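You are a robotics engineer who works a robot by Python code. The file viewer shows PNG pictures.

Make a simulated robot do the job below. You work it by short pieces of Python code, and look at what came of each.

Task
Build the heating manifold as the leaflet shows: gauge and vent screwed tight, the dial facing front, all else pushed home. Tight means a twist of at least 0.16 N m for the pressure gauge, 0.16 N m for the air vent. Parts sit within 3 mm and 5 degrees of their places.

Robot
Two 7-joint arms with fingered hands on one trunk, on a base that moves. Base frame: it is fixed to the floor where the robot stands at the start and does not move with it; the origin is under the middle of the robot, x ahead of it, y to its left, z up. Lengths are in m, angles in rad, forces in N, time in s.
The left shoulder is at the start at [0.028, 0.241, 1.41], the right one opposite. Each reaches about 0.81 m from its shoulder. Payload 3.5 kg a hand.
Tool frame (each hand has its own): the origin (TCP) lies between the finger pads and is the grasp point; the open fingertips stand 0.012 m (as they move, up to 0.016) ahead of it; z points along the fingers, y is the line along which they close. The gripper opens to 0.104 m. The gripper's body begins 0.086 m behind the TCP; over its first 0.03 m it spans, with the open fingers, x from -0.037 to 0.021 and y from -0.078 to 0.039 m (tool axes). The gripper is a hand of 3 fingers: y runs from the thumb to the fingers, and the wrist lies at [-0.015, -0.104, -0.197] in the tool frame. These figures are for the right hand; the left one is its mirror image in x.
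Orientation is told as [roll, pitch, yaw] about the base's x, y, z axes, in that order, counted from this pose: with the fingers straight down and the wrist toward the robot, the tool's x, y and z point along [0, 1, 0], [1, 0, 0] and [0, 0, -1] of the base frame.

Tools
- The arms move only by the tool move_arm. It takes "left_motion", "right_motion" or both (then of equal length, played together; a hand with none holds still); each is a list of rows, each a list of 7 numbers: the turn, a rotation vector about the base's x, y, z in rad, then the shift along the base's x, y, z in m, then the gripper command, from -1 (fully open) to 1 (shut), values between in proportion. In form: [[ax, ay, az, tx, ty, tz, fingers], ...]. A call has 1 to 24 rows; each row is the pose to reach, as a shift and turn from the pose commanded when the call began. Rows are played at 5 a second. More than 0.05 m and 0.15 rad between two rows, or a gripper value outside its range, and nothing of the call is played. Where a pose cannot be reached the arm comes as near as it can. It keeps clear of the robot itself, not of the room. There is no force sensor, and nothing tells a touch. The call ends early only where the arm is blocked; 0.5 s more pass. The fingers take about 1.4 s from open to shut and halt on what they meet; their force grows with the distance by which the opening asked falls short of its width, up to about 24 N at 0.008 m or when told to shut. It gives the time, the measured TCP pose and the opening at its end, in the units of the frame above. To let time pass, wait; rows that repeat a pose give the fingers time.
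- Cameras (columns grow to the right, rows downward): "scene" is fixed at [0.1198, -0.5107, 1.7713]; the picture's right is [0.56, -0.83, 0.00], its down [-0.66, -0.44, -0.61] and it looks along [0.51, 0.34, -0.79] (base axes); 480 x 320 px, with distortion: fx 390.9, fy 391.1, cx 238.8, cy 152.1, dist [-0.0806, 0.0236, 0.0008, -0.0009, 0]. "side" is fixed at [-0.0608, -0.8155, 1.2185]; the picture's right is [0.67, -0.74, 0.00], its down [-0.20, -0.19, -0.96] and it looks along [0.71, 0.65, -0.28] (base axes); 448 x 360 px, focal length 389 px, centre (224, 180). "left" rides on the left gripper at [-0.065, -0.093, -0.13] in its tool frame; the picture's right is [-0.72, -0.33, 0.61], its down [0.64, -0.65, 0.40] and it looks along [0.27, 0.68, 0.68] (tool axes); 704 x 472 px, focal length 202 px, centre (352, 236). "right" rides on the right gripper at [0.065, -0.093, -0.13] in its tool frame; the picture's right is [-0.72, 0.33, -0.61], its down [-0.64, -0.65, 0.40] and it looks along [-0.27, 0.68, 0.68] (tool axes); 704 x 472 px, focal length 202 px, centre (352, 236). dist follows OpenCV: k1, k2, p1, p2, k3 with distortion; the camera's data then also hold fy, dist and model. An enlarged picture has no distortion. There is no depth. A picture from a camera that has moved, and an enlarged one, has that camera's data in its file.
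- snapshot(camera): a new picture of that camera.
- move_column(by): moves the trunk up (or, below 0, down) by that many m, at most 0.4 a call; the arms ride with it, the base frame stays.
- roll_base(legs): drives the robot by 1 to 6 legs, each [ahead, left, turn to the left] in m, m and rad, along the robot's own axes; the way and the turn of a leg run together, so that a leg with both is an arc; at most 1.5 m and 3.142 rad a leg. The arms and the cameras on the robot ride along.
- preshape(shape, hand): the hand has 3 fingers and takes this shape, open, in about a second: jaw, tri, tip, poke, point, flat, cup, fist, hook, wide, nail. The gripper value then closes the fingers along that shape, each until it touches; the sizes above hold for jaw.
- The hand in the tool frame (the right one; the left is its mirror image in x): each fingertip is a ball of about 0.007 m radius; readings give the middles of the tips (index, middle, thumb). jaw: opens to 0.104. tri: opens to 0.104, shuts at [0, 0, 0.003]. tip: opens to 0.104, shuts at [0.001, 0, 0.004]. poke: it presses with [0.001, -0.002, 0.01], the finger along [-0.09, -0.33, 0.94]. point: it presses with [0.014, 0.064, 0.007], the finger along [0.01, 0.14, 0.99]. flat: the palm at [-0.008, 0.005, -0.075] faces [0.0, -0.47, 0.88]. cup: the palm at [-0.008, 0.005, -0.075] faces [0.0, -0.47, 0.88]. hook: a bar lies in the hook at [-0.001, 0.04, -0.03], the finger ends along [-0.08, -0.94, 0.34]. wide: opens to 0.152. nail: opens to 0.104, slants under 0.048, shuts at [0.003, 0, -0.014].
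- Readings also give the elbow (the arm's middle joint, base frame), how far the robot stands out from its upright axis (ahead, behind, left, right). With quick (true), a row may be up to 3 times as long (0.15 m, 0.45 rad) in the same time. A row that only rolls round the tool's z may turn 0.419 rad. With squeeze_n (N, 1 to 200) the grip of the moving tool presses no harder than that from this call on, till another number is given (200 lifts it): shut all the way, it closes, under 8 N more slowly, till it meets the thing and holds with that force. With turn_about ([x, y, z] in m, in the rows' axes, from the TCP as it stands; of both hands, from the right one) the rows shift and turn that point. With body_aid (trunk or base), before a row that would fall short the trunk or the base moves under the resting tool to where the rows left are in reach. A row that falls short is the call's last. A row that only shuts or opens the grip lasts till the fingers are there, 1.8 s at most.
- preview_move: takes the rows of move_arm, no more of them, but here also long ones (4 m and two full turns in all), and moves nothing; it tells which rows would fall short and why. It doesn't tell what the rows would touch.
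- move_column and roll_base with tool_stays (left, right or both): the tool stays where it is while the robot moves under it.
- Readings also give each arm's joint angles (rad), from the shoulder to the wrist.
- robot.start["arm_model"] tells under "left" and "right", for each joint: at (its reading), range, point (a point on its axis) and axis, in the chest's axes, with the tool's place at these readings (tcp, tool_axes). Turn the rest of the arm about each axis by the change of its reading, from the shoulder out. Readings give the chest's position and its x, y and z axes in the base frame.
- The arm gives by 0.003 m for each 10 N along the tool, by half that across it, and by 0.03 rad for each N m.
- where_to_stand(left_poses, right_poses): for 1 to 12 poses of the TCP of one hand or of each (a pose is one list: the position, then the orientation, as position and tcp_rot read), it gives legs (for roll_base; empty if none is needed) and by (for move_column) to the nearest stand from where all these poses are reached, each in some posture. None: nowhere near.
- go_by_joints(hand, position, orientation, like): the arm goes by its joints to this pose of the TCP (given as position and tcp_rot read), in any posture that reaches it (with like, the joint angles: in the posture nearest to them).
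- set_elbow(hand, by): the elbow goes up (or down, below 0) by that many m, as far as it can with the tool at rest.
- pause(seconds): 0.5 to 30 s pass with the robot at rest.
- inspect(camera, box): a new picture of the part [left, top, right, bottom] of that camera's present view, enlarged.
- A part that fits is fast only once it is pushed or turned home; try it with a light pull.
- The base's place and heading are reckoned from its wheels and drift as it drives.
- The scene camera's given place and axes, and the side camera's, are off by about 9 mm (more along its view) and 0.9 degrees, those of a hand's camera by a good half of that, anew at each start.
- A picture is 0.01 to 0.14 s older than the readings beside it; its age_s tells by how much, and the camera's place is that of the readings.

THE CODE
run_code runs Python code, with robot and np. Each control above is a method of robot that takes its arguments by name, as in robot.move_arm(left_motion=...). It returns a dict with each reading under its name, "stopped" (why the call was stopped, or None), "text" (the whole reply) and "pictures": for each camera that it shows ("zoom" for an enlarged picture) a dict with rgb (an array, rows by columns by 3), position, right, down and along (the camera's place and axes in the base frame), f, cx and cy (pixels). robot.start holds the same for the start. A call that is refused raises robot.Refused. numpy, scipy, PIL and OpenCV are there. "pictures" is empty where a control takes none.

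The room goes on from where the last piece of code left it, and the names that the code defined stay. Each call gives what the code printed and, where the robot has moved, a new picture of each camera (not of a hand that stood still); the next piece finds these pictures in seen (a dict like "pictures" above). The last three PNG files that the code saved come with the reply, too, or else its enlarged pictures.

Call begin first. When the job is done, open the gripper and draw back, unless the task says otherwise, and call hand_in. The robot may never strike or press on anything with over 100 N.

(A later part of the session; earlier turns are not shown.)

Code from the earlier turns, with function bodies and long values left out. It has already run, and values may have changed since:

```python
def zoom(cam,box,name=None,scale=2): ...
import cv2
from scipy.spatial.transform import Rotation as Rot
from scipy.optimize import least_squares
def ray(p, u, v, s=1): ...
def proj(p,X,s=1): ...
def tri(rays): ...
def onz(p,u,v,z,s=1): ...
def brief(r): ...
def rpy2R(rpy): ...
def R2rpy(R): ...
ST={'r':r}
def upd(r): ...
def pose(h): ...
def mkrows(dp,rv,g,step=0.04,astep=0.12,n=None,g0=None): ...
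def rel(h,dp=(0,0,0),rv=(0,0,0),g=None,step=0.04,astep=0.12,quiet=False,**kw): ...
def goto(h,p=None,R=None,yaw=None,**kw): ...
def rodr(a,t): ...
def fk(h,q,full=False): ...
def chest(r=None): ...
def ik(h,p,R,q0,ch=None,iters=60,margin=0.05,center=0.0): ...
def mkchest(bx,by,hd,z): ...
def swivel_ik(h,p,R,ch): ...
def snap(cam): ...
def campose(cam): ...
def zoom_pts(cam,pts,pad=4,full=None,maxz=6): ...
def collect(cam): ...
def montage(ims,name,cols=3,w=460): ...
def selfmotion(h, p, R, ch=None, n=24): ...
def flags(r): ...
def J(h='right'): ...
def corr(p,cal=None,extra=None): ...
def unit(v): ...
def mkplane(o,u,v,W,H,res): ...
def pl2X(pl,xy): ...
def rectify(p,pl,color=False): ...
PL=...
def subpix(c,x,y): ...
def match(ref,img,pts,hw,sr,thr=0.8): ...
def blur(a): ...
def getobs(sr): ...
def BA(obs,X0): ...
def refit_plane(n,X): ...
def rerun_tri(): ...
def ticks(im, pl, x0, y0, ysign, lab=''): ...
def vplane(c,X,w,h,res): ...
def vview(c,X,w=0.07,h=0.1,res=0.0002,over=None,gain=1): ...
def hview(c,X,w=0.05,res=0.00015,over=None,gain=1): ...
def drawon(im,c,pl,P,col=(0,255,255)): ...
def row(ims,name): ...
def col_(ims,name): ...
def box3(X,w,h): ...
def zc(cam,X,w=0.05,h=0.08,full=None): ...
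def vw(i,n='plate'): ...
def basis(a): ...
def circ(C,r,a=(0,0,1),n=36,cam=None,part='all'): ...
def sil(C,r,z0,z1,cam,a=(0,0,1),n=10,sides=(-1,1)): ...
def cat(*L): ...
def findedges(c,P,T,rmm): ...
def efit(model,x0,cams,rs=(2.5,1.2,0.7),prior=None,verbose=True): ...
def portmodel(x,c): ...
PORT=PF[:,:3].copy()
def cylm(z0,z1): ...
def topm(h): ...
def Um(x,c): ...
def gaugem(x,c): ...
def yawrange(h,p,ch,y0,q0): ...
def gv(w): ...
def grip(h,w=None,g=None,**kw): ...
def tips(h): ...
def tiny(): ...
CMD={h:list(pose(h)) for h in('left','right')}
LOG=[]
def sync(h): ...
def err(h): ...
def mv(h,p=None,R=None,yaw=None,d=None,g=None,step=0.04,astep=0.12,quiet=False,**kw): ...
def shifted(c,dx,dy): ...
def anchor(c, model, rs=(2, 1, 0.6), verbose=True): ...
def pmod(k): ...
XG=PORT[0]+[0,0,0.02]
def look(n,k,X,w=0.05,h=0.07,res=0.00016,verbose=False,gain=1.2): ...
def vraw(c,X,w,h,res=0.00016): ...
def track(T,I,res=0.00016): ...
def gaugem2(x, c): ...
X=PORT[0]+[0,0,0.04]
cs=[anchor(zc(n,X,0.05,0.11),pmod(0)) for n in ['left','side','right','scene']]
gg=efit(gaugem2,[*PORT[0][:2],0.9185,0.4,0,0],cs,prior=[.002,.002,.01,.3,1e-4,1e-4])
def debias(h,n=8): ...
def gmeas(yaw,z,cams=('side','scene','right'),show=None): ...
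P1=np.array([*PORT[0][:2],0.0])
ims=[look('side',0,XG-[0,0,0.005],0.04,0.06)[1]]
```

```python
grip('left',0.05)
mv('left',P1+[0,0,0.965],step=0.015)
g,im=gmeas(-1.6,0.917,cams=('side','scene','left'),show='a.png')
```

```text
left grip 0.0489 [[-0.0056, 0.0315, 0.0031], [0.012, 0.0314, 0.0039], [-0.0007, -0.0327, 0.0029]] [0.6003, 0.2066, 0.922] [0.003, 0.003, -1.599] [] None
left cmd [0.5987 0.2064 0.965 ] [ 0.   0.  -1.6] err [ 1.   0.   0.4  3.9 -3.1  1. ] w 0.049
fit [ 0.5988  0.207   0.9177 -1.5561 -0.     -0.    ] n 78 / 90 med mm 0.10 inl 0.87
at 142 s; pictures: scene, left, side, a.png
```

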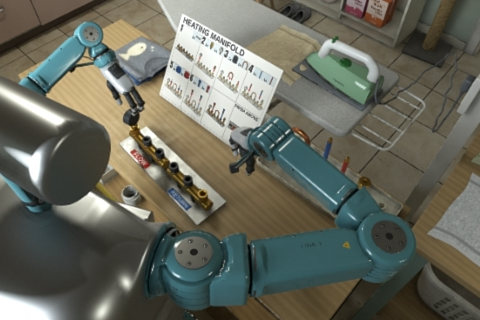

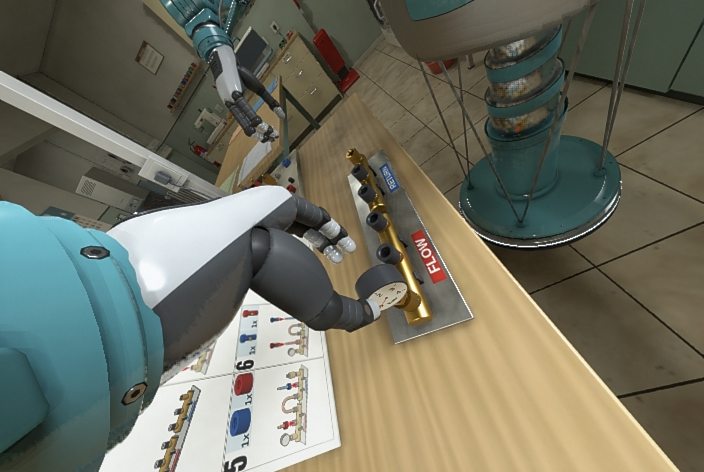

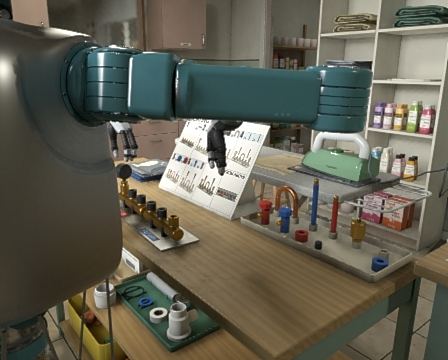

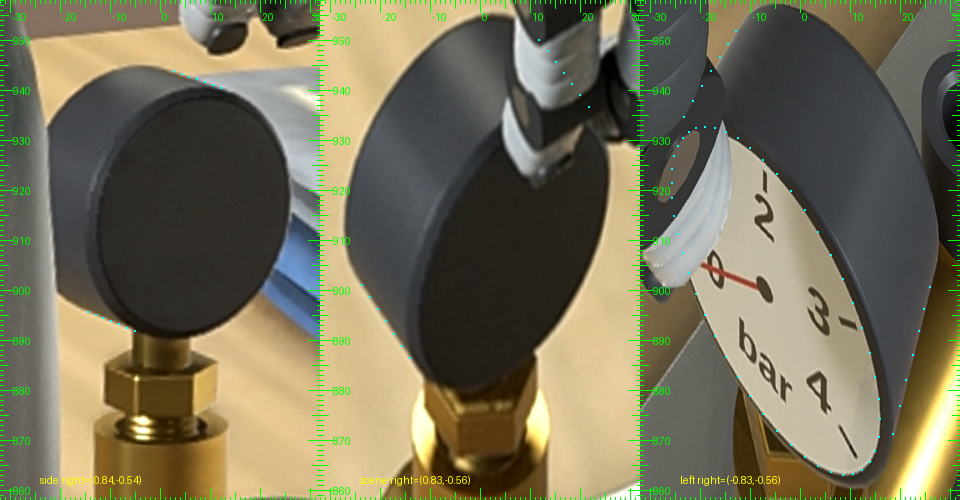

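```python
mv('left',P1+[0,0,0.97]);mv('left',yaw=0.0,astep=0.2,quiet=True) if False else mv('left',yaw=0.0,quiet=True)
mv('left',yaw=1.585);J('left')
mv('left',P1+[0,0,0.922],step=0.012)
grip('left',0.032,squeeze_n=15);grip('left',g=1.0,squeeze_n=15)
mv('left',d=[0,0,-0.0012])
ims=[look('side',0,XG-[0,0,0.005],0.04,0.06)[1]]
for y in [1.585-np.pi/3,1.585-2*np.pi/3,1.585-np.pi]:
    mv('left',yaw=y,d=[0,0,-0.0003],astep=0.08)
    print(ST['r']['left_fingertips'],ST['r']['left_joint angles'])
    ims.append(look('side',0,XG-[0,0,0.005],0.04,0.06)[1])
row(ims,'a.png')
```

```text
left cmd [0.5987 0.2064 0.97  ] [ 0.   0.  -1.6] err [-0.5 -0.1  0.3  2.9 -3.1  1. ] w 0.049
left cmd [0.5987 0.2064 0.97  ] [0.    0.    1.585] err [ 0.5  1.7  0.3 -2.  -0.   2. ] w 0.049
[1.6, 0.335, -1.539, 1.449, 1.011, -2.016, 2.29] [0.3734, 0.2863, 1.1734] [0.1688, -0.1076, 1.2046]
left cmd [0.5987 0.2064 0.922 ] [0.    0.    1.585] err [ 1.5  0.9  1.  -4.  -1.1 -2. ] w 0.049
left grip 0.0335 [[-0.0064, 0.0214, 0.0033], [0.0115, 0.0228, 0.004], [0.0, -0.0228, 0.0028]] [0.6, 0.2073, 0.9231] [-0.001, 0.004, 1.583] [] None
left grip 0.0219 [[-0.0054, 0.0161, 0.0039], [0.0113, 0.0167, 0.0042], [0.0001, -0.0185, 0.0029]] [0.6001, 0.2076, 0.9229] [-0.001, 0.004, 1.583] [] None
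left cmd [0.5987 0.2064 0.9208] [0.    0.    1.585] err [ 1.4  0.9  1.9 -2.  -1.  -2. ] w 0.0207
left cmd [0.5987 0.2064 0.9205] [0.    0.    0.538] err [1.4 0.1 0.8 2.1 2.4 6.2] w 0.0207
[[-0.0054, 0.0161, 0.0039], [0.0113, 0.0167, 0.0042], [0.0006, -0.0172, 0.0027]] [1.716, 0.642, -1.871, 1.838, 0.829, -1.269, 1.642]
left cmd [0.5987 0.2064 0.9202] [ 0.     0.    -0.509] err [ 1.7 -0.4  0.9 -0.8  2.7  1.4] w 0.0208
[[-0.0054, 0.0161, 0.0039], [0.0113, 0.0167, 0.0042], [0.0012, -0.0187, 0.0018]] [1.782, 0.791, -1.965, 1.665, 1.55, -0.588, 0.082]
left cmd [0.5987 0.2064 0.9199] [ 0.     0.    -1.557] err [-0.7 -0.8  0.6 -0.   1.   1.6] w 0.0194
[[-0.0046, 0.0167, 0.0036], [0.0113, 0.0167, 0.0042], [0.0007, -0.0181, 0.003]] [1.555, 0.531, -1.604, 1.007, 2.176, -1.328, -1.511]
at 163 s; pictures: scene, left, side, a.png
```

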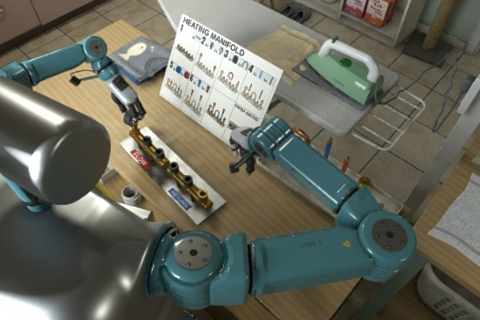

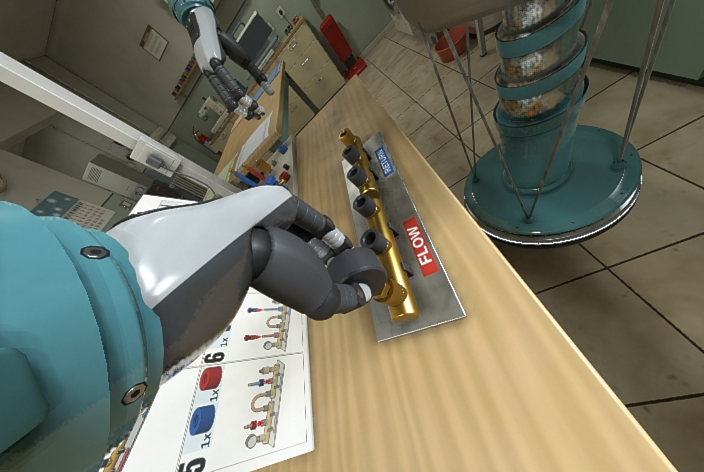

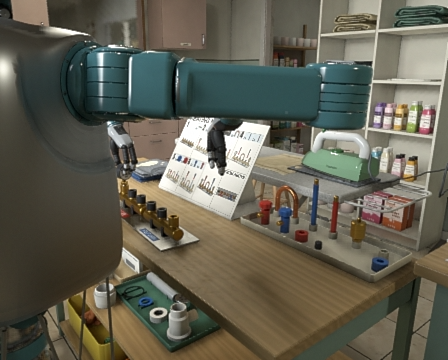

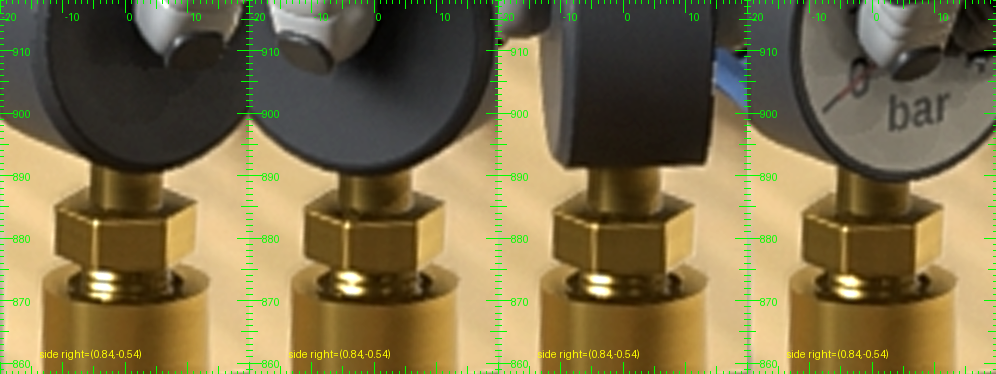

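```python
A=[cv2.cvtColor(np.array(i),cv2.COLOR_RGB2GRAY) for i in ims]
for a in A: print(track(A[0][205:262,45:205],a[175:292,30:220]))
grip('left',0.05)
mv('left',P1+[0,0,0.97],step=0.015)
mv('left',yaw=0.0)
g,im=gmeas(1.585,0.9165,cams=('side','scene','right'),show='a.png')
```

```text
[-0.     -0.0008  1.    ]
[ 0.1485 -0.3275  0.9786]
[ 0.0635 -0.5716  0.9859]
[ 0.1658 -0.9123  0.9782]
left grip 0.0487 [[-0.0059, 0.0319, 0.0048], [0.0107, 0.0322, 0.0042], [0.0003, -0.0326, 0.0021]] [0.599, 0.2044, 0.9213] [-0.001, 0.0, -1.555] [] None
left cmd [0.5987 0.2064 0.97  ] [ 0.     0.    -1.557] err [-0.2 -0.9  0.5 -0.   1.   1.6] w 0.0487
left cmd [0.5987 0.2064 0.97  ] [0. 0. 0.] err [ 1.   0.   0.9  1.   1.  -1. ] w 0.0488
fit [ 0.5989  0.2048  0.9168  1.6108 -0.     -0.    ] n 183 / 186 med mm 0.16 inl 0.67
at 169 s; pictures: scene, left, side, a.png
```

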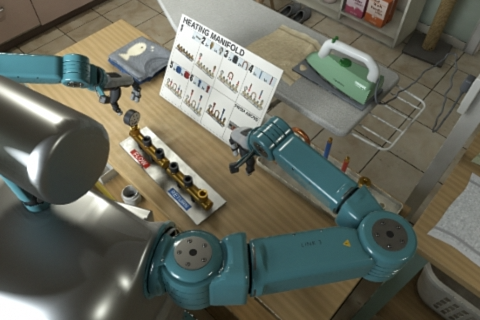

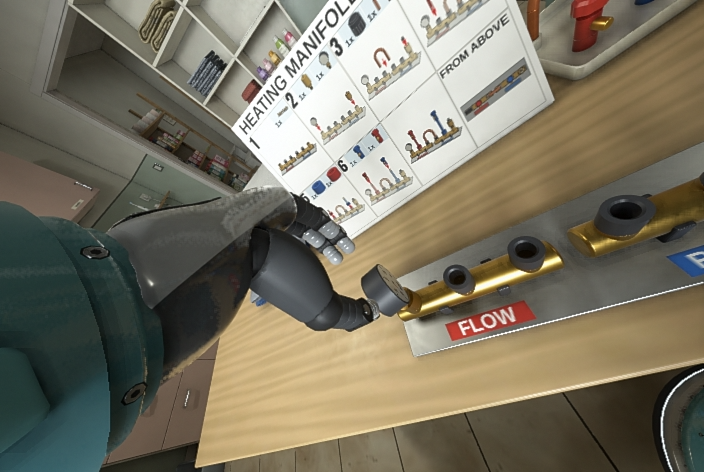

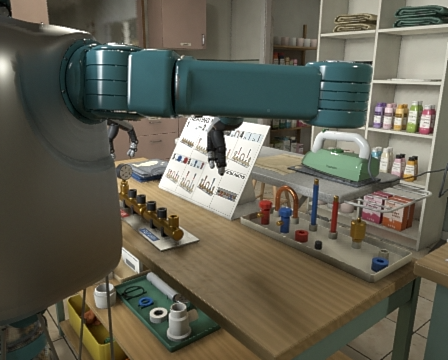

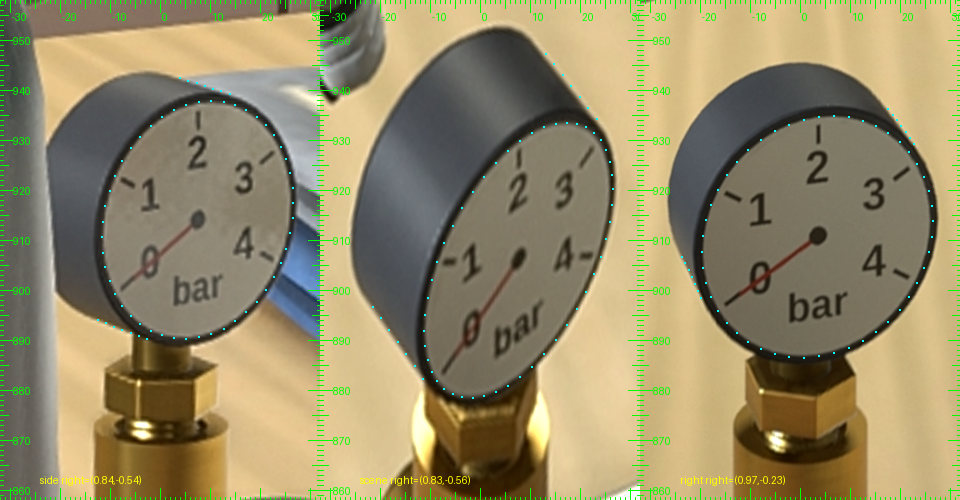

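```python
def gaugem3(x,c):
    a=np.array([-np.cos(x[3]),-np.sin(x[3]),0]);C=x[:3]
    front=(c['position']-C)@a
    L=[sil(C,0.025,-0.008,0.009,c,a,n=7)]
    if GSIDE[c['cam']]>0: L+=[circ(C+a*0.0123,0.0233,a,n=48)]
    if GSIDE[c['cam']]<0: L+=[circ(C-a*0.012,0.0232,a,n=48)]
    return cat(*L)
GSIDE={}
def gmeas(yaw,z,cams=('side','scene','right'),show=None):
    X=PORT[0]+[0,0,0.035]
    cs=[anchor(zc(n,X,0.05,0.10),pmod(0),verbose=False) for n in cams]
    for c in cs:
        s=unit(c['position']-X)@np.array([-np.cos(yaw),-np.sin(yaw),0]);GSIDE[c['cam']]=1 if s>0.15 else -1 if s<-0.2 else 0
    g=efit(gaugem3,[*PORT[0][:2],z,yaw],cs,prior=[.0002,.0002,.01,.3])
    im=row([vview(c,X,0.064,0.10,0.0002,over=gaugem3(g,c)[0],gain=1.2) for c in cs],show)
    return g,im
def camrot(pa,pb,h):
    # world rotation of the hand camera between two full pictures, from far features
    A=cv2.cvtColor(pa['rgb'],cv2.COLOR_RGB2GRAY);B=cv2.cvtColor(pb['rgb'],cv2.COLOR_RGB2GRAY)
    A=cv2.GaussianBlur(A,(0,0),1);B=cv2.GaussianBlur(B,(0,0),1)
    m=np.full(A.shape,255,np.uint8);m[165:,:430]=0
    if h=='right': m=m[:,::-1].copy()
    P=cv2.goodFeaturesToTrack(A,500,0.01,7,mask=m,blockSize=5)
    Q,s,_=cv2.calcOpticalFlowPyrLK(A,B,P,None,winSize=(15,15),maxLevel=2,criteria=(3,40,0.001));P=P[s[:,0]>0,0];Q=Q[s[:,0]>0,0]
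    D=np.array([ray(pa,*(u+.5))[1] for u in P]);E=np.array([ray(pa,*(u+.5))[1] for u in Q]);o=np.array(pa['position'])
    dep=np.full(len(D),3.0)
    t=(0.0-o[2])/np.minimum(D[:,2],-1e-6);dep=np.minimum(dep,t)
    t=(0.81-o[2])/np.minimum(D[:,2],-1e-6);X=o+D*t[:,None];on=(X[:,0]>0.45+0.17*X[:,1])&(X[:,0]<0.95+0.17*X[:,1])&(X[:,1]>-0.6)&(X[:,1]<0.72);dep[on]=t[on]
    n=np.cross(PL['leaf']['u'],PL['leaf']['v']);t=((PL['leaf']['o']-o)@n)/(D@n);X=o+D*t[:,None]-PL['leaf']['o'];on=(t>0)&(abs(X@PL['leaf']['u']-0.21)<0.21)&(abs(X@PL['leaf']['v']-0.14)<0.15);dep[on]=t[on]
    def res(x):
        W=(D*dep[:,None]-x[3:])@Rot.from_rotvec(x[:3]).as_matrix();W/=np.linalg.norm(W,axis=1)[:,None];return ((W-E)*202).ravel()
    x=least_squares(res,np.zeros(6),loss='cauchy',f_scale=0.05,x_scale=1e-3).x
    return x*1000
def release(h,w):
    upd(robot.pause(seconds=0.5));a=snap(h);grip(h,w);upd(robot.pause(seconds=0.5));b=snap(h);x=camrot(a,b,h)
    print('spring-back mrad/mm',x.round(2),'-> twist ~%.3f Nm'%(-x[2]/30));return x
def gstroke(y0,ys,z,sq=15):
    mv('left',P1+[0,0,0.97],yaw=y0)
    mv('left',P1+[0,0,z+0.0045],step=0.012,quiet=True)
    grip('left',0.032,squeeze_n=sq);grip('left',g=1.0,squeeze_n=sq)
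    for y in ys:
        dy=CMD['left'][1];cur=R2rpy(dy)[2]
        mv('left',yaw=y,d=[0,0,-0.0018*(cur-y)/(2*np.pi)],astep=0.08);print('   ',ST['r']['left_fingertips'])
gstroke(1.61,[0.7,-0.224],0.9168)
g,im=gmeas(-0.2,0.9163,cams=('side','scene','right','left'),show='a.png')
release('left',0.05)
g,im=gmeas(-0.2,0.9163,cams=('side','scene','right','left'),show='b.png')
```

```text
left cmd [0.5987 0.2064 0.97  ] [0.   0.   1.61] err [ 0.2 -0.5  0.8 -5.   0.8 -0. ] w 0.0488
left grip 0.0314 [[-0.0059, 0.0214, 0.0035], [0.0112, 0.0228, 0.0042], [-0.0002, -0.0222, 0.0028]] [0.5986, 0.2052, 0.9214] [0.001, 0.005, 1.609] [] None
left grip 0.0222 [[-0.0055, 0.0172, 0.003], [0.0113, 0.017, 0.0033], [-0.0003, -0.0167, 0.0024]] [0.5986, 0.2054, 0.9209] [0.001, 0.005, 1.609] [] None
left cmd [0.5987 0.2064 0.921 ] [0.  0.  0.7] err [ 0.4  0.1 -0.2 -1.4  0.1  4. ] w 0.0214
    [[-0.0044, 0.0174, 0.0022], [0.0111, 0.017, 0.0042], [-0.0012, -0.0164, 0.0014]]
left cmd [0.5987 0.2064 0.9208] [ 0.     0.    -0.224] err [0.8 0.1 0.2 3.1 0.3 5. ] w 0.0202
    [[-0.0056, 0.0173, 0.0035], [0.0111, 0.017, 0.0042], [0.0001, -0.0169, 0.0031]]
fit [ 0.599   0.2064  0.916  -0.1907] n 165 / 200 med mm 0.12 inl 0.88
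left grip 0.0477 [[-0.0064, 0.0319, 0.0039], [0.0111, 0.0322, 0.0039], [-0.0003, -0.0323, 0.0028]] [0.5988, 0.206, 0.9209] [0.003, 0.003, -0.217] [] None
spring-back mrad/mm [ 0.51  1.61  1.73 -0.31 -0.6   0.13] -> twist ~-0.058 Nm
fit [ 0.599   0.2064  0.9161 -0.1921] n 180 / 200 med mm 0.12 inl 0.98
at 184 s; pictures: scene, left, side, a.png, b.png
```

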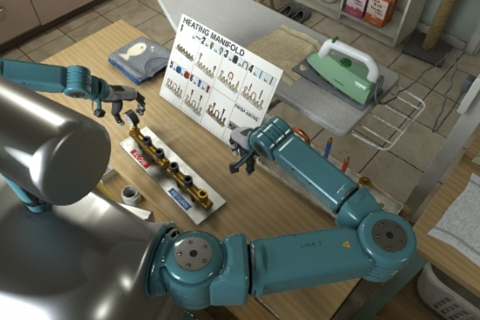

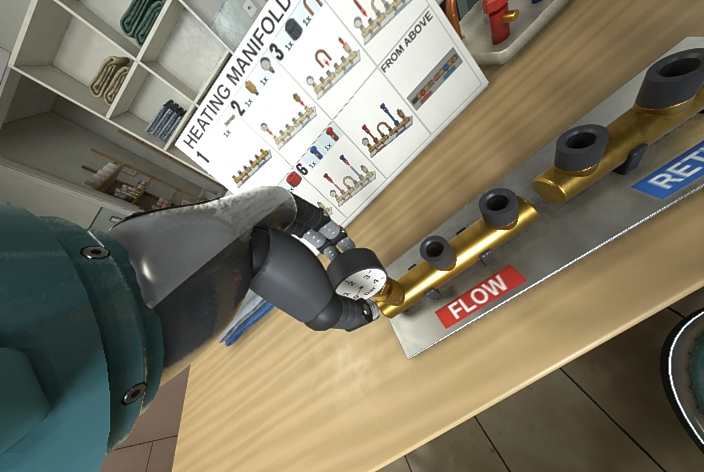

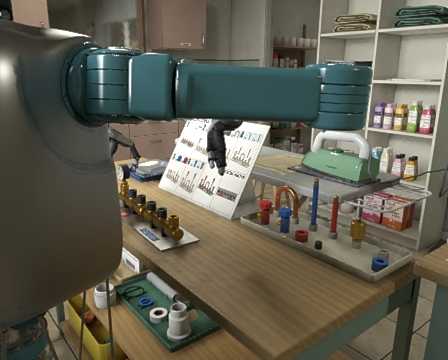

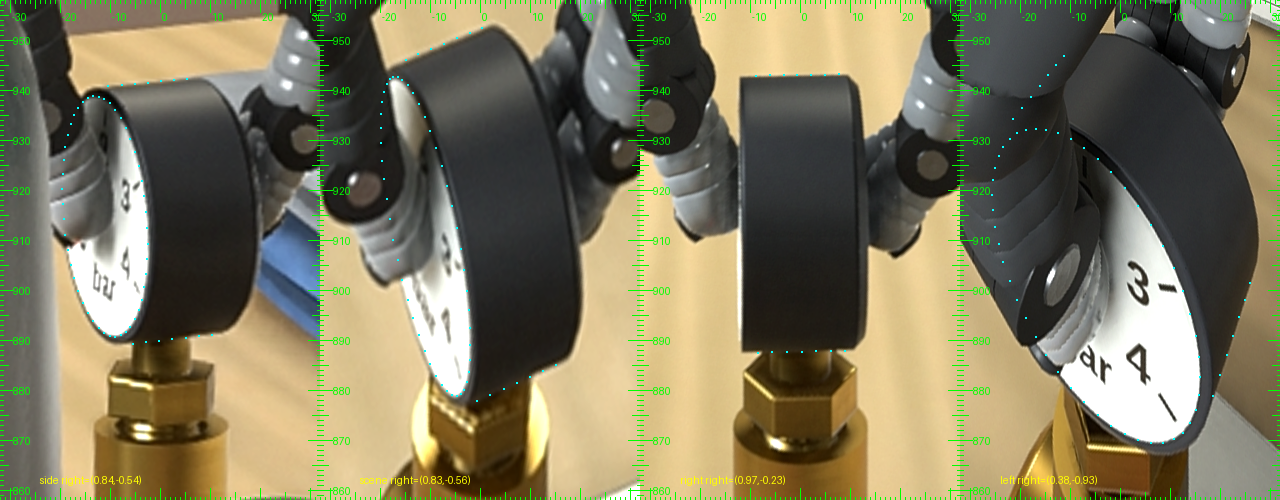

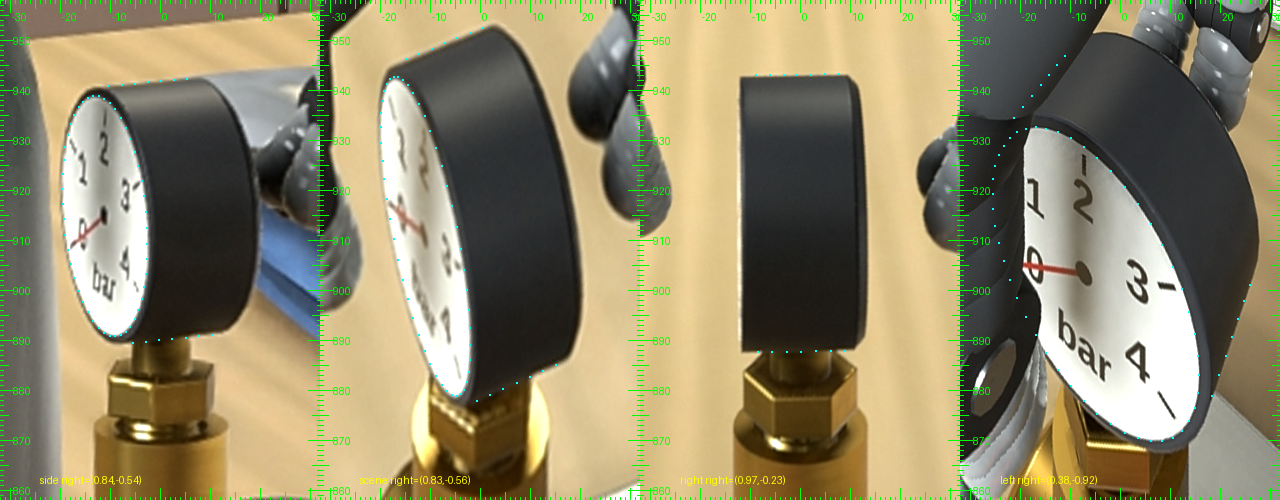

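```python
def gcont(ys,sq=15):
    grip('left',0.032,squeeze_n=sq);grip('left',g=1.0,squeeze_n=sq)
    for y in ys:
        cur=R2rpy(CMD['left'][1])[2]
        mv('left',yaw=y,d=[0,0,-0.0018*(cur-y)/(2*np.pi)],astep=0.08);print('   ',ST['r']['left_fingertips'])
mv('left',yaw=-0.192)
gcont([-0.9,-1.58])
grip('left',0.05);mv('left',P1+[0,0,0.97],step=0.015,quiet=True)
g,im1=gmeas(-1.55,0.9157,cams=('side','scene','right','left'))
mv('left',yaw=0.0,quiet=True)
gstroke(g[3]+np.pi,[0.5,-0.5,-1.58],g[2])
grip('left',0.05);mv('left',P1+[0,0,0.97],step=0.015,quiet=True);mv('left',yaw=0.0,quiet=True)
g,im2=gmeas(-1.55+np.pi,0.9148,cams=('side','scene','right','left'))
col_([im1,im2],'a.png')
```

```text
left cmd [0.5987 0.2064 0.9208] [ 0.     0.    -0.192] err [ 0.2 -0.4  0.1  3.3  1.4  1. ] w 0.0479
left grip 0.0327 [[-0.0059, 0.0211, 0.0029], [0.0111, 0.0227, 0.0031], [0.0005, -0.0219, 0.0024]] [0.5988, 0.206, 0.9209] [0.003, 0.002, -0.191] [] None
left grip 0.0177 [[-0.0062, 0.017, 0.0042], [0.0109, 0.0168, 0.0044], [0.0006, -0.0175, 0.0021]] [0.5987, 0.2058, 0.92] [0.003, 0.002, -0.191] [] None
left cmd [0.5987 0.2064 0.9206] [ 0.   0.  -0.9] err [-0.2 -0.8 -0.6 -1.7 -2.7  3. ] w 0.0174
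    [[-0.0061, 0.0158, 0.004], [0.0116, 0.016, 0.0045], [0.0006, -0.0175, 0.0021]]
left cmd [0.5987 0.2064 0.9204] [ 0.    0.   -1.58] err [-0.2 -0.5 -0.6  0.   2.   1. ] w 0.0174
    [[-0.0061, 0.0158, 0.004], [0.0116, 0.016, 0.0045], [-0.0018, -0.0167, 0.0036]]
left grip 0.049 [[-0.0055, 0.0323, 0.0044], [0.0113, 0.0327, 0.0042], [-0.0003, -0.0328, 0.0029]] [0.5982, 0.2062, 0.9201] [-0.002, 0.001, -1.579] [] None
fit [ 0.5987  0.2063  0.9161 -1.5384] n 216 / 248 med mm 0.13 inl 0.82
left cmd [0.5987 0.2064 0.97  ] [0.    0.    1.603] err [ 1.5 -1.7  0.9 -6.  -0.2  1.8] w 0.0491
left grip 0.0309 [[-0.0062, 0.019, 0.0029], [0.0109, 0.0225, 0.0034], [0.0003, -0.019, 0.0019]] [0.5985, 0.207, 0.9202] [0.0, 0.003, 1.601] [] None
left grip 0.0226 [[-0.006, 0.0156, 0.004], [0.0105, 0.0169, 0.0029], [-0.0005, -0.0164, 0.0024]] [0.5984, 0.2073, 0.9198] [0.0, 0.003, 1.601] [] None
left cmd [0.5987 0.2064 0.9202] [0.  0.  0.5] err [0.3 1.7 0.9 1.7 3.2 7. ] w 0.0214
    [[-0.0057, 0.0173, 0.0051], [0.0105, 0.0169, 0.0029], [-0.001, -0.0172, 0.0018]]
left cmd [0.5987 0.2064 0.9199] [ 0.   0.  -0.5] err [ 1.3 -1.2 -0.2 -2.2  2.3  2. ] w 0.0212
    [[-0.0058, 0.0163, 0.0036], [0.0104, 0.0161, 0.0034], [0.0, -0.0185, 0.0012]]
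left cmd [0.5987 0.2064 0.9196] [ 0.    0.   -1.58] err [ 0.8 -0.9  0.6 -0.  -1.   2. ] w 0.0209
    [[-0.0079, 0.0165, 0.0041], [0.011, 0.0167, 0.0038], [0.0, -0.0185, 0.0012]]
left grip 0.0485 [[-0.0069, 0.0306, 0.0043], [0.0111, 0.0322, 0.0035], [0.0005, -0.0331, 0.0032]] [0.5991, 0.2061, 0.9207] [-0.001, 0.0, -1.576] [] None
fit [0.5988 0.2062 0.9149 1.5679] n 242 / 248 med mm 0.15 inl 0.82
at 221 s; pictures: scene, left, side, a.png
```

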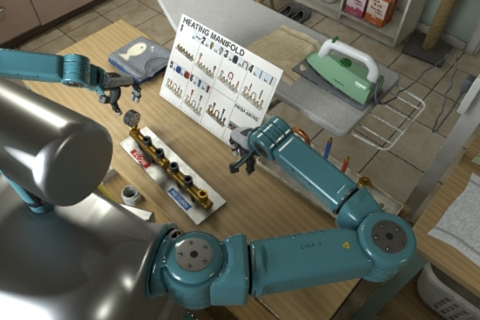

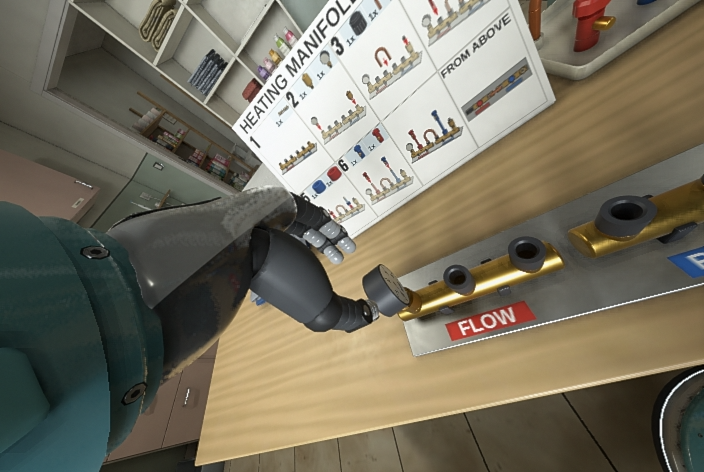

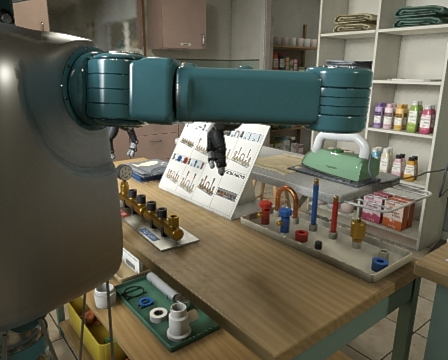

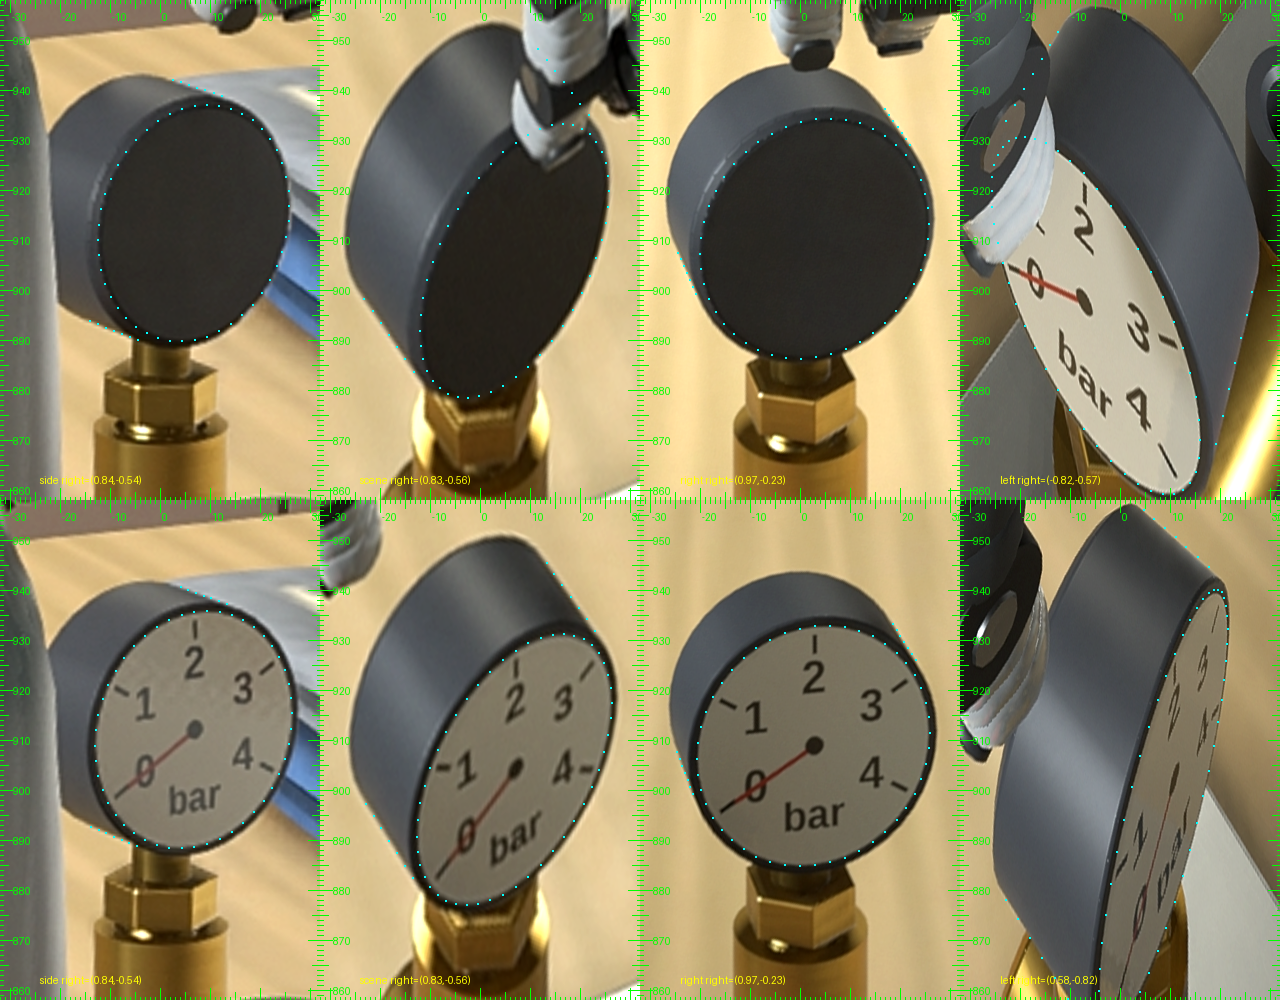

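```python
def lagcheck(off=0.0,z=0.9145,cams=('side','scene','right','left')):
    yh=ST['r']['left_tcp_rot'][2];g,im=gmeas(yh+off+0.03,z,cams=cams);print('   lag %.3f  z %.4f'%(g[3]-off-yh,g[2]));return g,im
def gturn(y):
    cur=R2rpy(CMD['left'][1])[2]
    mv('left',yaw=y,d=[0,0,-0.0019*(cur-y)/(2*np.pi)],astep=0.06);print('   ',ST['r']['left_fingertips'])
gstroke(g[3],[],g[2])
for y in [0.9,0.3,-0.224]:
    gturn(y);g,im=lagcheck()
im.save('a.png')
```

```text
left cmd [0.5987 0.2064 0.97  ] [0.    0.    1.568] err [ 0.1  0.1  0.2 -5.   3.   1.1] w 0.0485
left grip 0.0321 [[-0.006, 0.0233, 0.0037], [0.0109, 0.0224, 0.0033], [0.0003, -0.0239, 0.0019]] [0.5984, 0.2066, 0.9209] [0.003, 0.005, 1.564] [] None
left grip 0.0212 [[-0.0059, 0.0173, 0.0036], [0.0109, 0.0173, 0.0041], [-0.0001, -0.0159, 0.0022]] [0.5985, 0.2068, 0.9205] [0.003, 0.005, 1.562] [] None
left cmd [0.5987 0.2064 0.9192] [0.  0.  0.9] err [-0.5  0.5  1.1  1.1  3.   6. ] w 0.0199
    [[-0.0059, 0.0173, 0.0036], [0.0117, 0.0157, 0.0041], [-0.0001, -0.0167, 0.0027]]
fit [0.5986 0.2063 0.9149 0.9304] n 202 / 248 med mm 0.14 inl 0.73
   lag 0.024  z 0.9149
left cmd [0.5987 0.2064 0.919 ] [0.  0.  0.3] err [ 0.5  0.2 -0.6  2.9  4.   1. ] w 0.02
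    [[-0.0059, 0.0173, 0.0036], [0.0108, 0.0165, 0.004], [-0.0001, -0.0167, 0.0027]]
fit [0.5989 0.2065 0.9145 0.3264] n 195 / 248 med mm 0.12 inl 0.89
   lag 0.025  z 0.9145
left cmd [0.5987 0.2064 0.9188] [ 0.     0.    -0.224] err [ 0.3  0.2 -0.7  4.6  2.1  7. ] w 0.02
    [[-0.0061, 0.0168, 0.0032], [0.0097, 0.0173, 0.0038], [-0.0001, -0.0167, 0.0027]]
fit [ 0.599   0.2065  0.9142 -0.2058] n 161 / 200 med mm 0.12 inl 0.88
   lag 0.011  z 0.9142
at 236 s; pictures: scene, left, side, a.png
```

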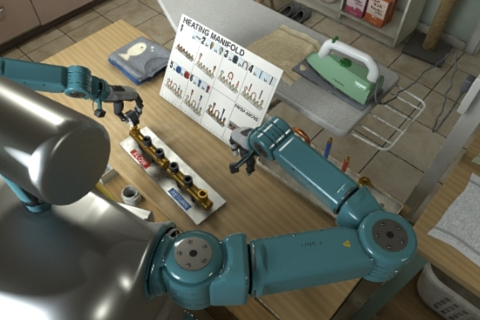

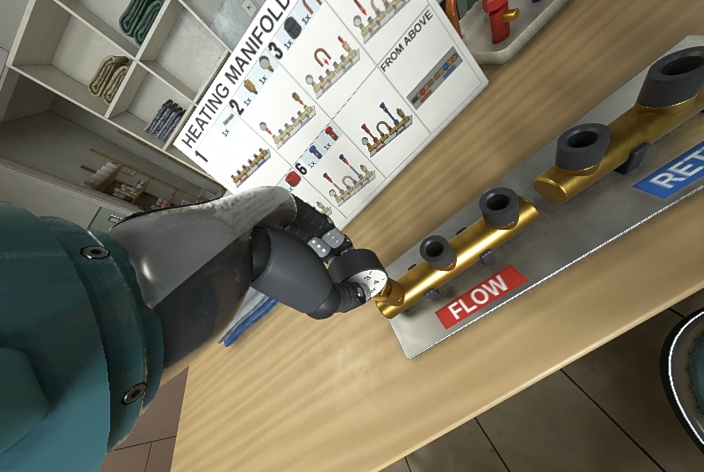

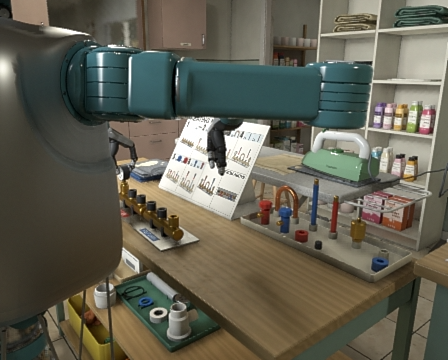

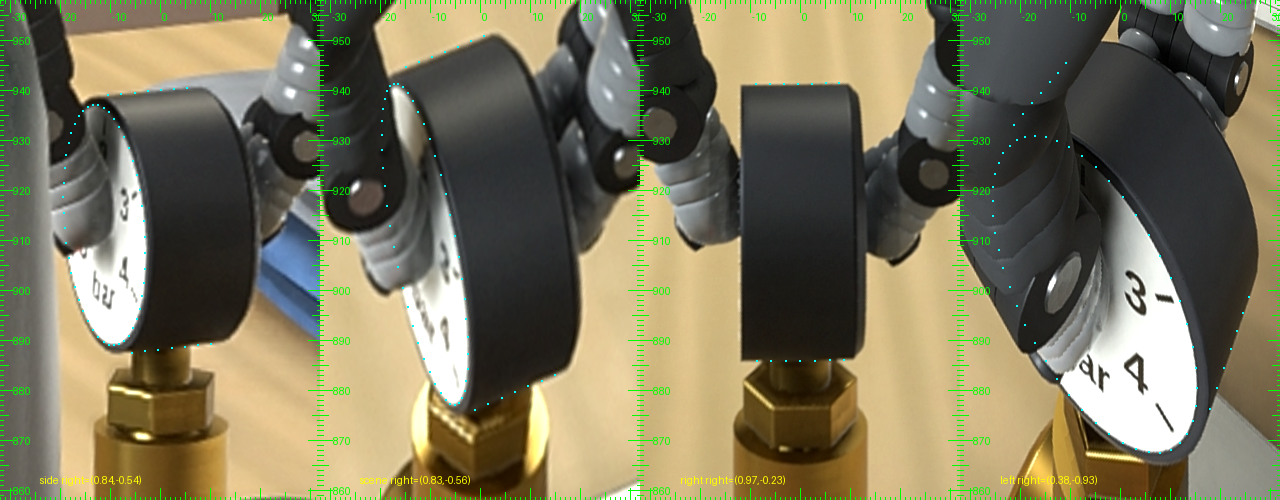

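```python
for y in [-0.38,-0.6,-1.0,-1.58]:
    gturn(y);g,im=lagcheck(z=0.914)
    if g[3]-y>0.07: break
im.save('a.png')
```

```text
left cmd [0.5987 0.2064 0.9188] [ 0.    0.   -0.38] err [ 0.3  0.  -0.6  1.9  4.6 -2. ] w 0.02
    [[-0.0061, 0.0168, 0.0032], [0.0097, 0.0173, 0.0038], [-0.0001, -0.0167, 0.0027]]
fit [ 0.5989  0.2065  0.9142 -0.3614] n 169 / 200 med mm 0.15 inl 0.82
   lag 0.021  z 0.9142
left cmd [0.5987 0.2064 0.9187] [ 0.   0.  -0.6] err [ 0.7  0.2 -0.6  1.7  2.5 -3. ] w 0.0198
    [[-0.0063, 0.0164, 0.0032], [0.0096, 0.0156, 0.0037], [-0.0001, -0.0167, 0.0027]]
fit [ 0.5986  0.2066  0.9144 -0.5565] n 122 / 152 med mm 0.18 inl 0.72
   lag 0.047  z 0.9144
left cmd [0.5987 0.2064 0.9186] [ 0.  0. -1.] err [ 0.4  0.1 -0.5  0.   0.   4. ] w 0.02
    [[-0.0051, 0.0173, 0.0028], [0.0096, 0.0156, 0.0037], [-0.0001, -0.0167, 0.0027]]
fit [ 0.5987  0.2065  0.9143 -0.9372] n 201 / 248 med mm 0.16 inl 0.68
   lag 0.059  z 0.9143
left cmd [0.5987 0.2064 0.9184] [ 0.    0.   -1.58] err [ 0.8 -0.7  0.5 -0.  -1.   4. ] w 0.02
    [[-0.0062, 0.0159, 0.0027], [0.0096, 0.0156, 0.0037], [-0.0001, -0.0167, 0.0027]]
fit [ 0.599   0.2071  0.9134 -1.5187] n 165 / 248 med mm 0.21 inl 0.63
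   lag 0.057  z 0.9134
at 242 s; pictures: scene, left, side, a.png
```

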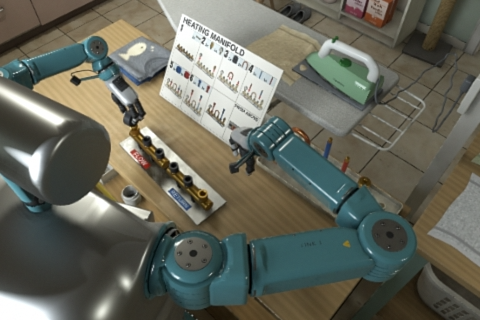

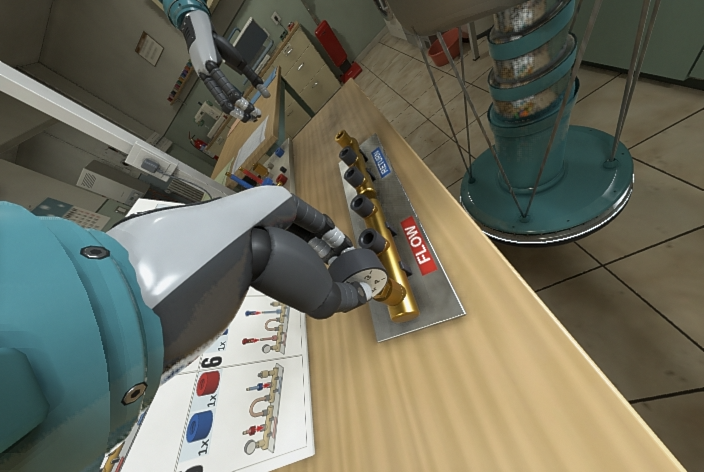

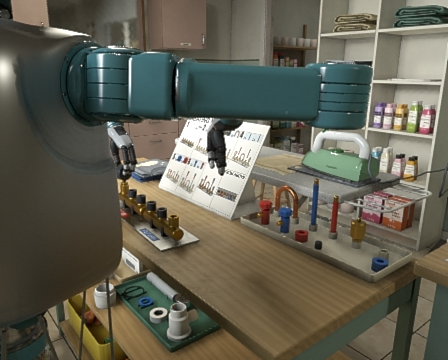

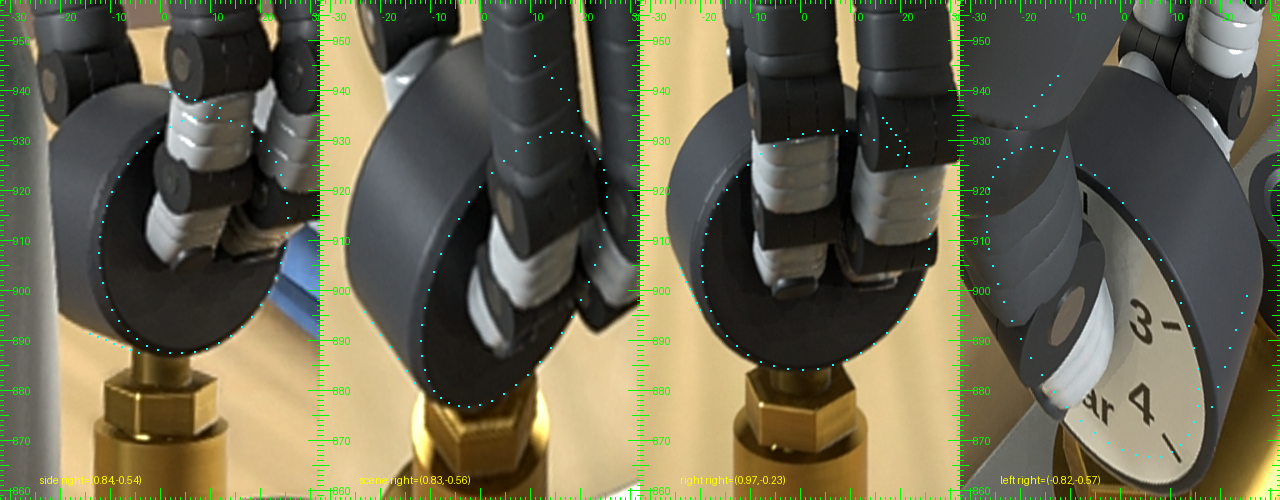

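```python
def gmeas(yaw,z,cams=('side','scene','right','left'),show=None):
    X=PORT[0]+[0,0,0.035];ims=[];out={}
    for n in cams:
        c=zc(n,X,0.05,0.10)
        if n=='side': c=anchor(c,pmod(0),verbose=False)
        s=unit(c['position']-X)@np.array([-np.cos(yaw),-np.sin(yaw),0]);GSIDE[n]=1 if s>0.15 else -1 if s<-0.2 else 0
        g=efit(gaugem3,[*PORT[0][:2],z,yaw],[c],prior=[.0003,.0003,.003,.3] if n=='side' else [.002,.002,.002,.3],verbose=False,rs=(3,2,1.2,0.7,0.5));out[n]=g
        ims.append(vview(c,X,0.064,0.10,0.0002,over=gaugem3(g,c)[0],gain=1.2))
    print('   yaw',{n:round(out[n][3],3) for n in cams},'z %.4f'%out['side'][2])
    g=out['side'].copy();g[3]=np.median([out[n][3] for n in cams]);gmeas.out=out
    return g,row(ims,show)
g,im=lagcheck(z=0.9138)
grip('left',0.05);mv('left',P1+[0,0,0.97],step=0.015,quiet=True);mv('left',yaw=0.0,quiet=True)
g,im=gmeas(-1.55,0.9138)
gstroke(g[3]+np.pi,[],g[2]);lagcheck(-np.pi,0.9138)
ims=[]
for y in [1.0,0.4,-0.2,-0.7,-1.15,-1.58]:
    gturn(y);g,im=lagcheck(-np.pi,0.9135);ims.append(im)
    if g[3]+np.pi-y>0.12: break
col_(ims[-2:],'a.png')
```

```text
yaw {'side': np.float64(-1.522), 'scene': np.float64(-1.518), 'right': np.float64(-1.533), 'left': np.float64(-1.535)} z 0.9141
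   lag 0.048  z 0.9141
left grip 0.0489 [[-0.0056, 0.0313, 0.0042], [0.0111, 0.0323, 0.004], [-0.0002, -0.0332, 0.002]] [0.6003, 0.2048, 0.9178] [-0.001, 0.002, -1.576] [] None
   yaw {'side': np.float64(-1.524), 'scene': np.float64(-1.519), 'right': np.float64(-1.533), 'left': np.float64(-1.526)} z 0.9143
left cmd [0.5987 0.2064 0.97  ] [0.    0.    1.616] err [ 1.  -0.6 -0.1 -5.8 -4.3 -0.4] w 0.0493
left grip 0.0327 [[-0.0062, 0.0238, 0.004], [0.0111, 0.0232, 0.0042], [-0.0006, -0.023, 0.003]] [0.5991, 0.2057, 0.9193] [-0.003, 0.006, 1.612] [] None
left grip 0.0219 [[-0.0058, 0.017, 0.0027], [0.0113, 0.0163, 0.0035], [-0.0005, -0.0172, 0.0022]] [0.599, 0.2059, 0.9189] [-0.003, 0.006, 1.611] [] None
   yaw {'side': np.float64(-1.524), 'scene': np.float64(-1.519), 'right': np.float64(-1.539), 'left': np.float64(-1.51)} z 0.9140
   lag 0.009  z 0.9140
left cmd [0.5987 0.2064 0.9186] [0. 0. 1.] err [-0.6  0.3 -0.2 -1.4 -0.3  3. ] w 0.0222
    [[-0.0058, 0.017, 0.0027], [0.0113, 0.0163, 0.0035], [-0.0005, -0.0172, 0.0022]]
   yaw {'side': np.float64(-2.106), 'scene': np.float64(-2.103), 'right': np.float64(-2.099), 'left': np.float64(-2.081)} z 0.9128
   lag 0.037  z 0.9128
left cmd [0.5987 0.2064 0.9184] [0.  0.  0.4] err [-0.6  0.6 -0.1 -1.2  2.8 -1. ] w 0.0218
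    [[-0.0047, 0.017, 0.0023], [0.0097, 0.0172, 0.0035], [-0.0018, -0.017, 0.0012]]
   yaw {'side': np.float64(-2.713), 'scene': np.float64(-2.717), 'right': np.float64(-2.712), 'left': np.float64(-2.704)} z 0.9138
   lag 0.030  z 0.9138
left cmd [0.5987 0.2064 0.9182] [ 0.   0.  -0.2] err [-0.1  0.6 -0.2  0.2  1.   1. ] w 0.0218
    [[-0.0047, 0.017, 0.0023], [0.0098, 0.0158, 0.0036], [0.0, -0.0172, 0.0028]]
   yaw {'side': np.float64(-3.303), 'scene': np.float64(-3.305), 'right': np.float64(-3.294), 'left': np.float64(-3.21)} z 0.9136
   lag 0.042  z 0.9136
left cmd [0.5987 0.2064 0.9181] [ 0.   0.  -0.7] err [ 1.1 -0.4 -0.6 -0.6 -0.8 -1. ] w 0.0218
    [[-0.0047, 0.017, 0.0023], [0.0098, 0.0158, 0.0036], [0.0, -0.0172, 0.0028]]
   yaw {'side': np.float64(-3.817), 'scene': np.float64(-3.812), 'right': np.float64(-3.809), 'left': np.float64(-3.787)} z 0.9134
   lag 0.032  z 0.9134
left cmd [0.5987 0.2064 0.9179] [ 0.    0.   -1.15] err [ 1.4 -0.6 -0.5 -2.9 -5.7  5. ] w 0.0214
    [[-0.0047, 0.017, 0.0023], [0.0107, 0.016, 0.0031], [-0.0012, -0.0168, 0.0023]]
   yaw {'side': np.float64(-4.19), 'scene': np.float64(-4.16), 'right': np.float64(-4.218), 'left': np.float64(-4.149)} z 0.9134
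   lag 0.112  z 0.9134
left cmd [0.5987 0.2064 0.9178] [ 0.    0.   -1.58] err [ 0.7 -1.7  1.2  2.  -1.  11. ] w 0.0201
    [[-0.007, 0.018, 0.0041], [0.0108, 0.0139, 0.0035], [-0.0017, -0.0181, 0.0025]]
   yaw {'side': np.float64(-4.508), 'scene': np.float64(-4.503), 'right': np.float64(-4.71), 'left': np.float64(-4.475)} z 0.9133
   lag 0.205  z 0.9133
at 269 s; pictures: scene, side, a.png
```

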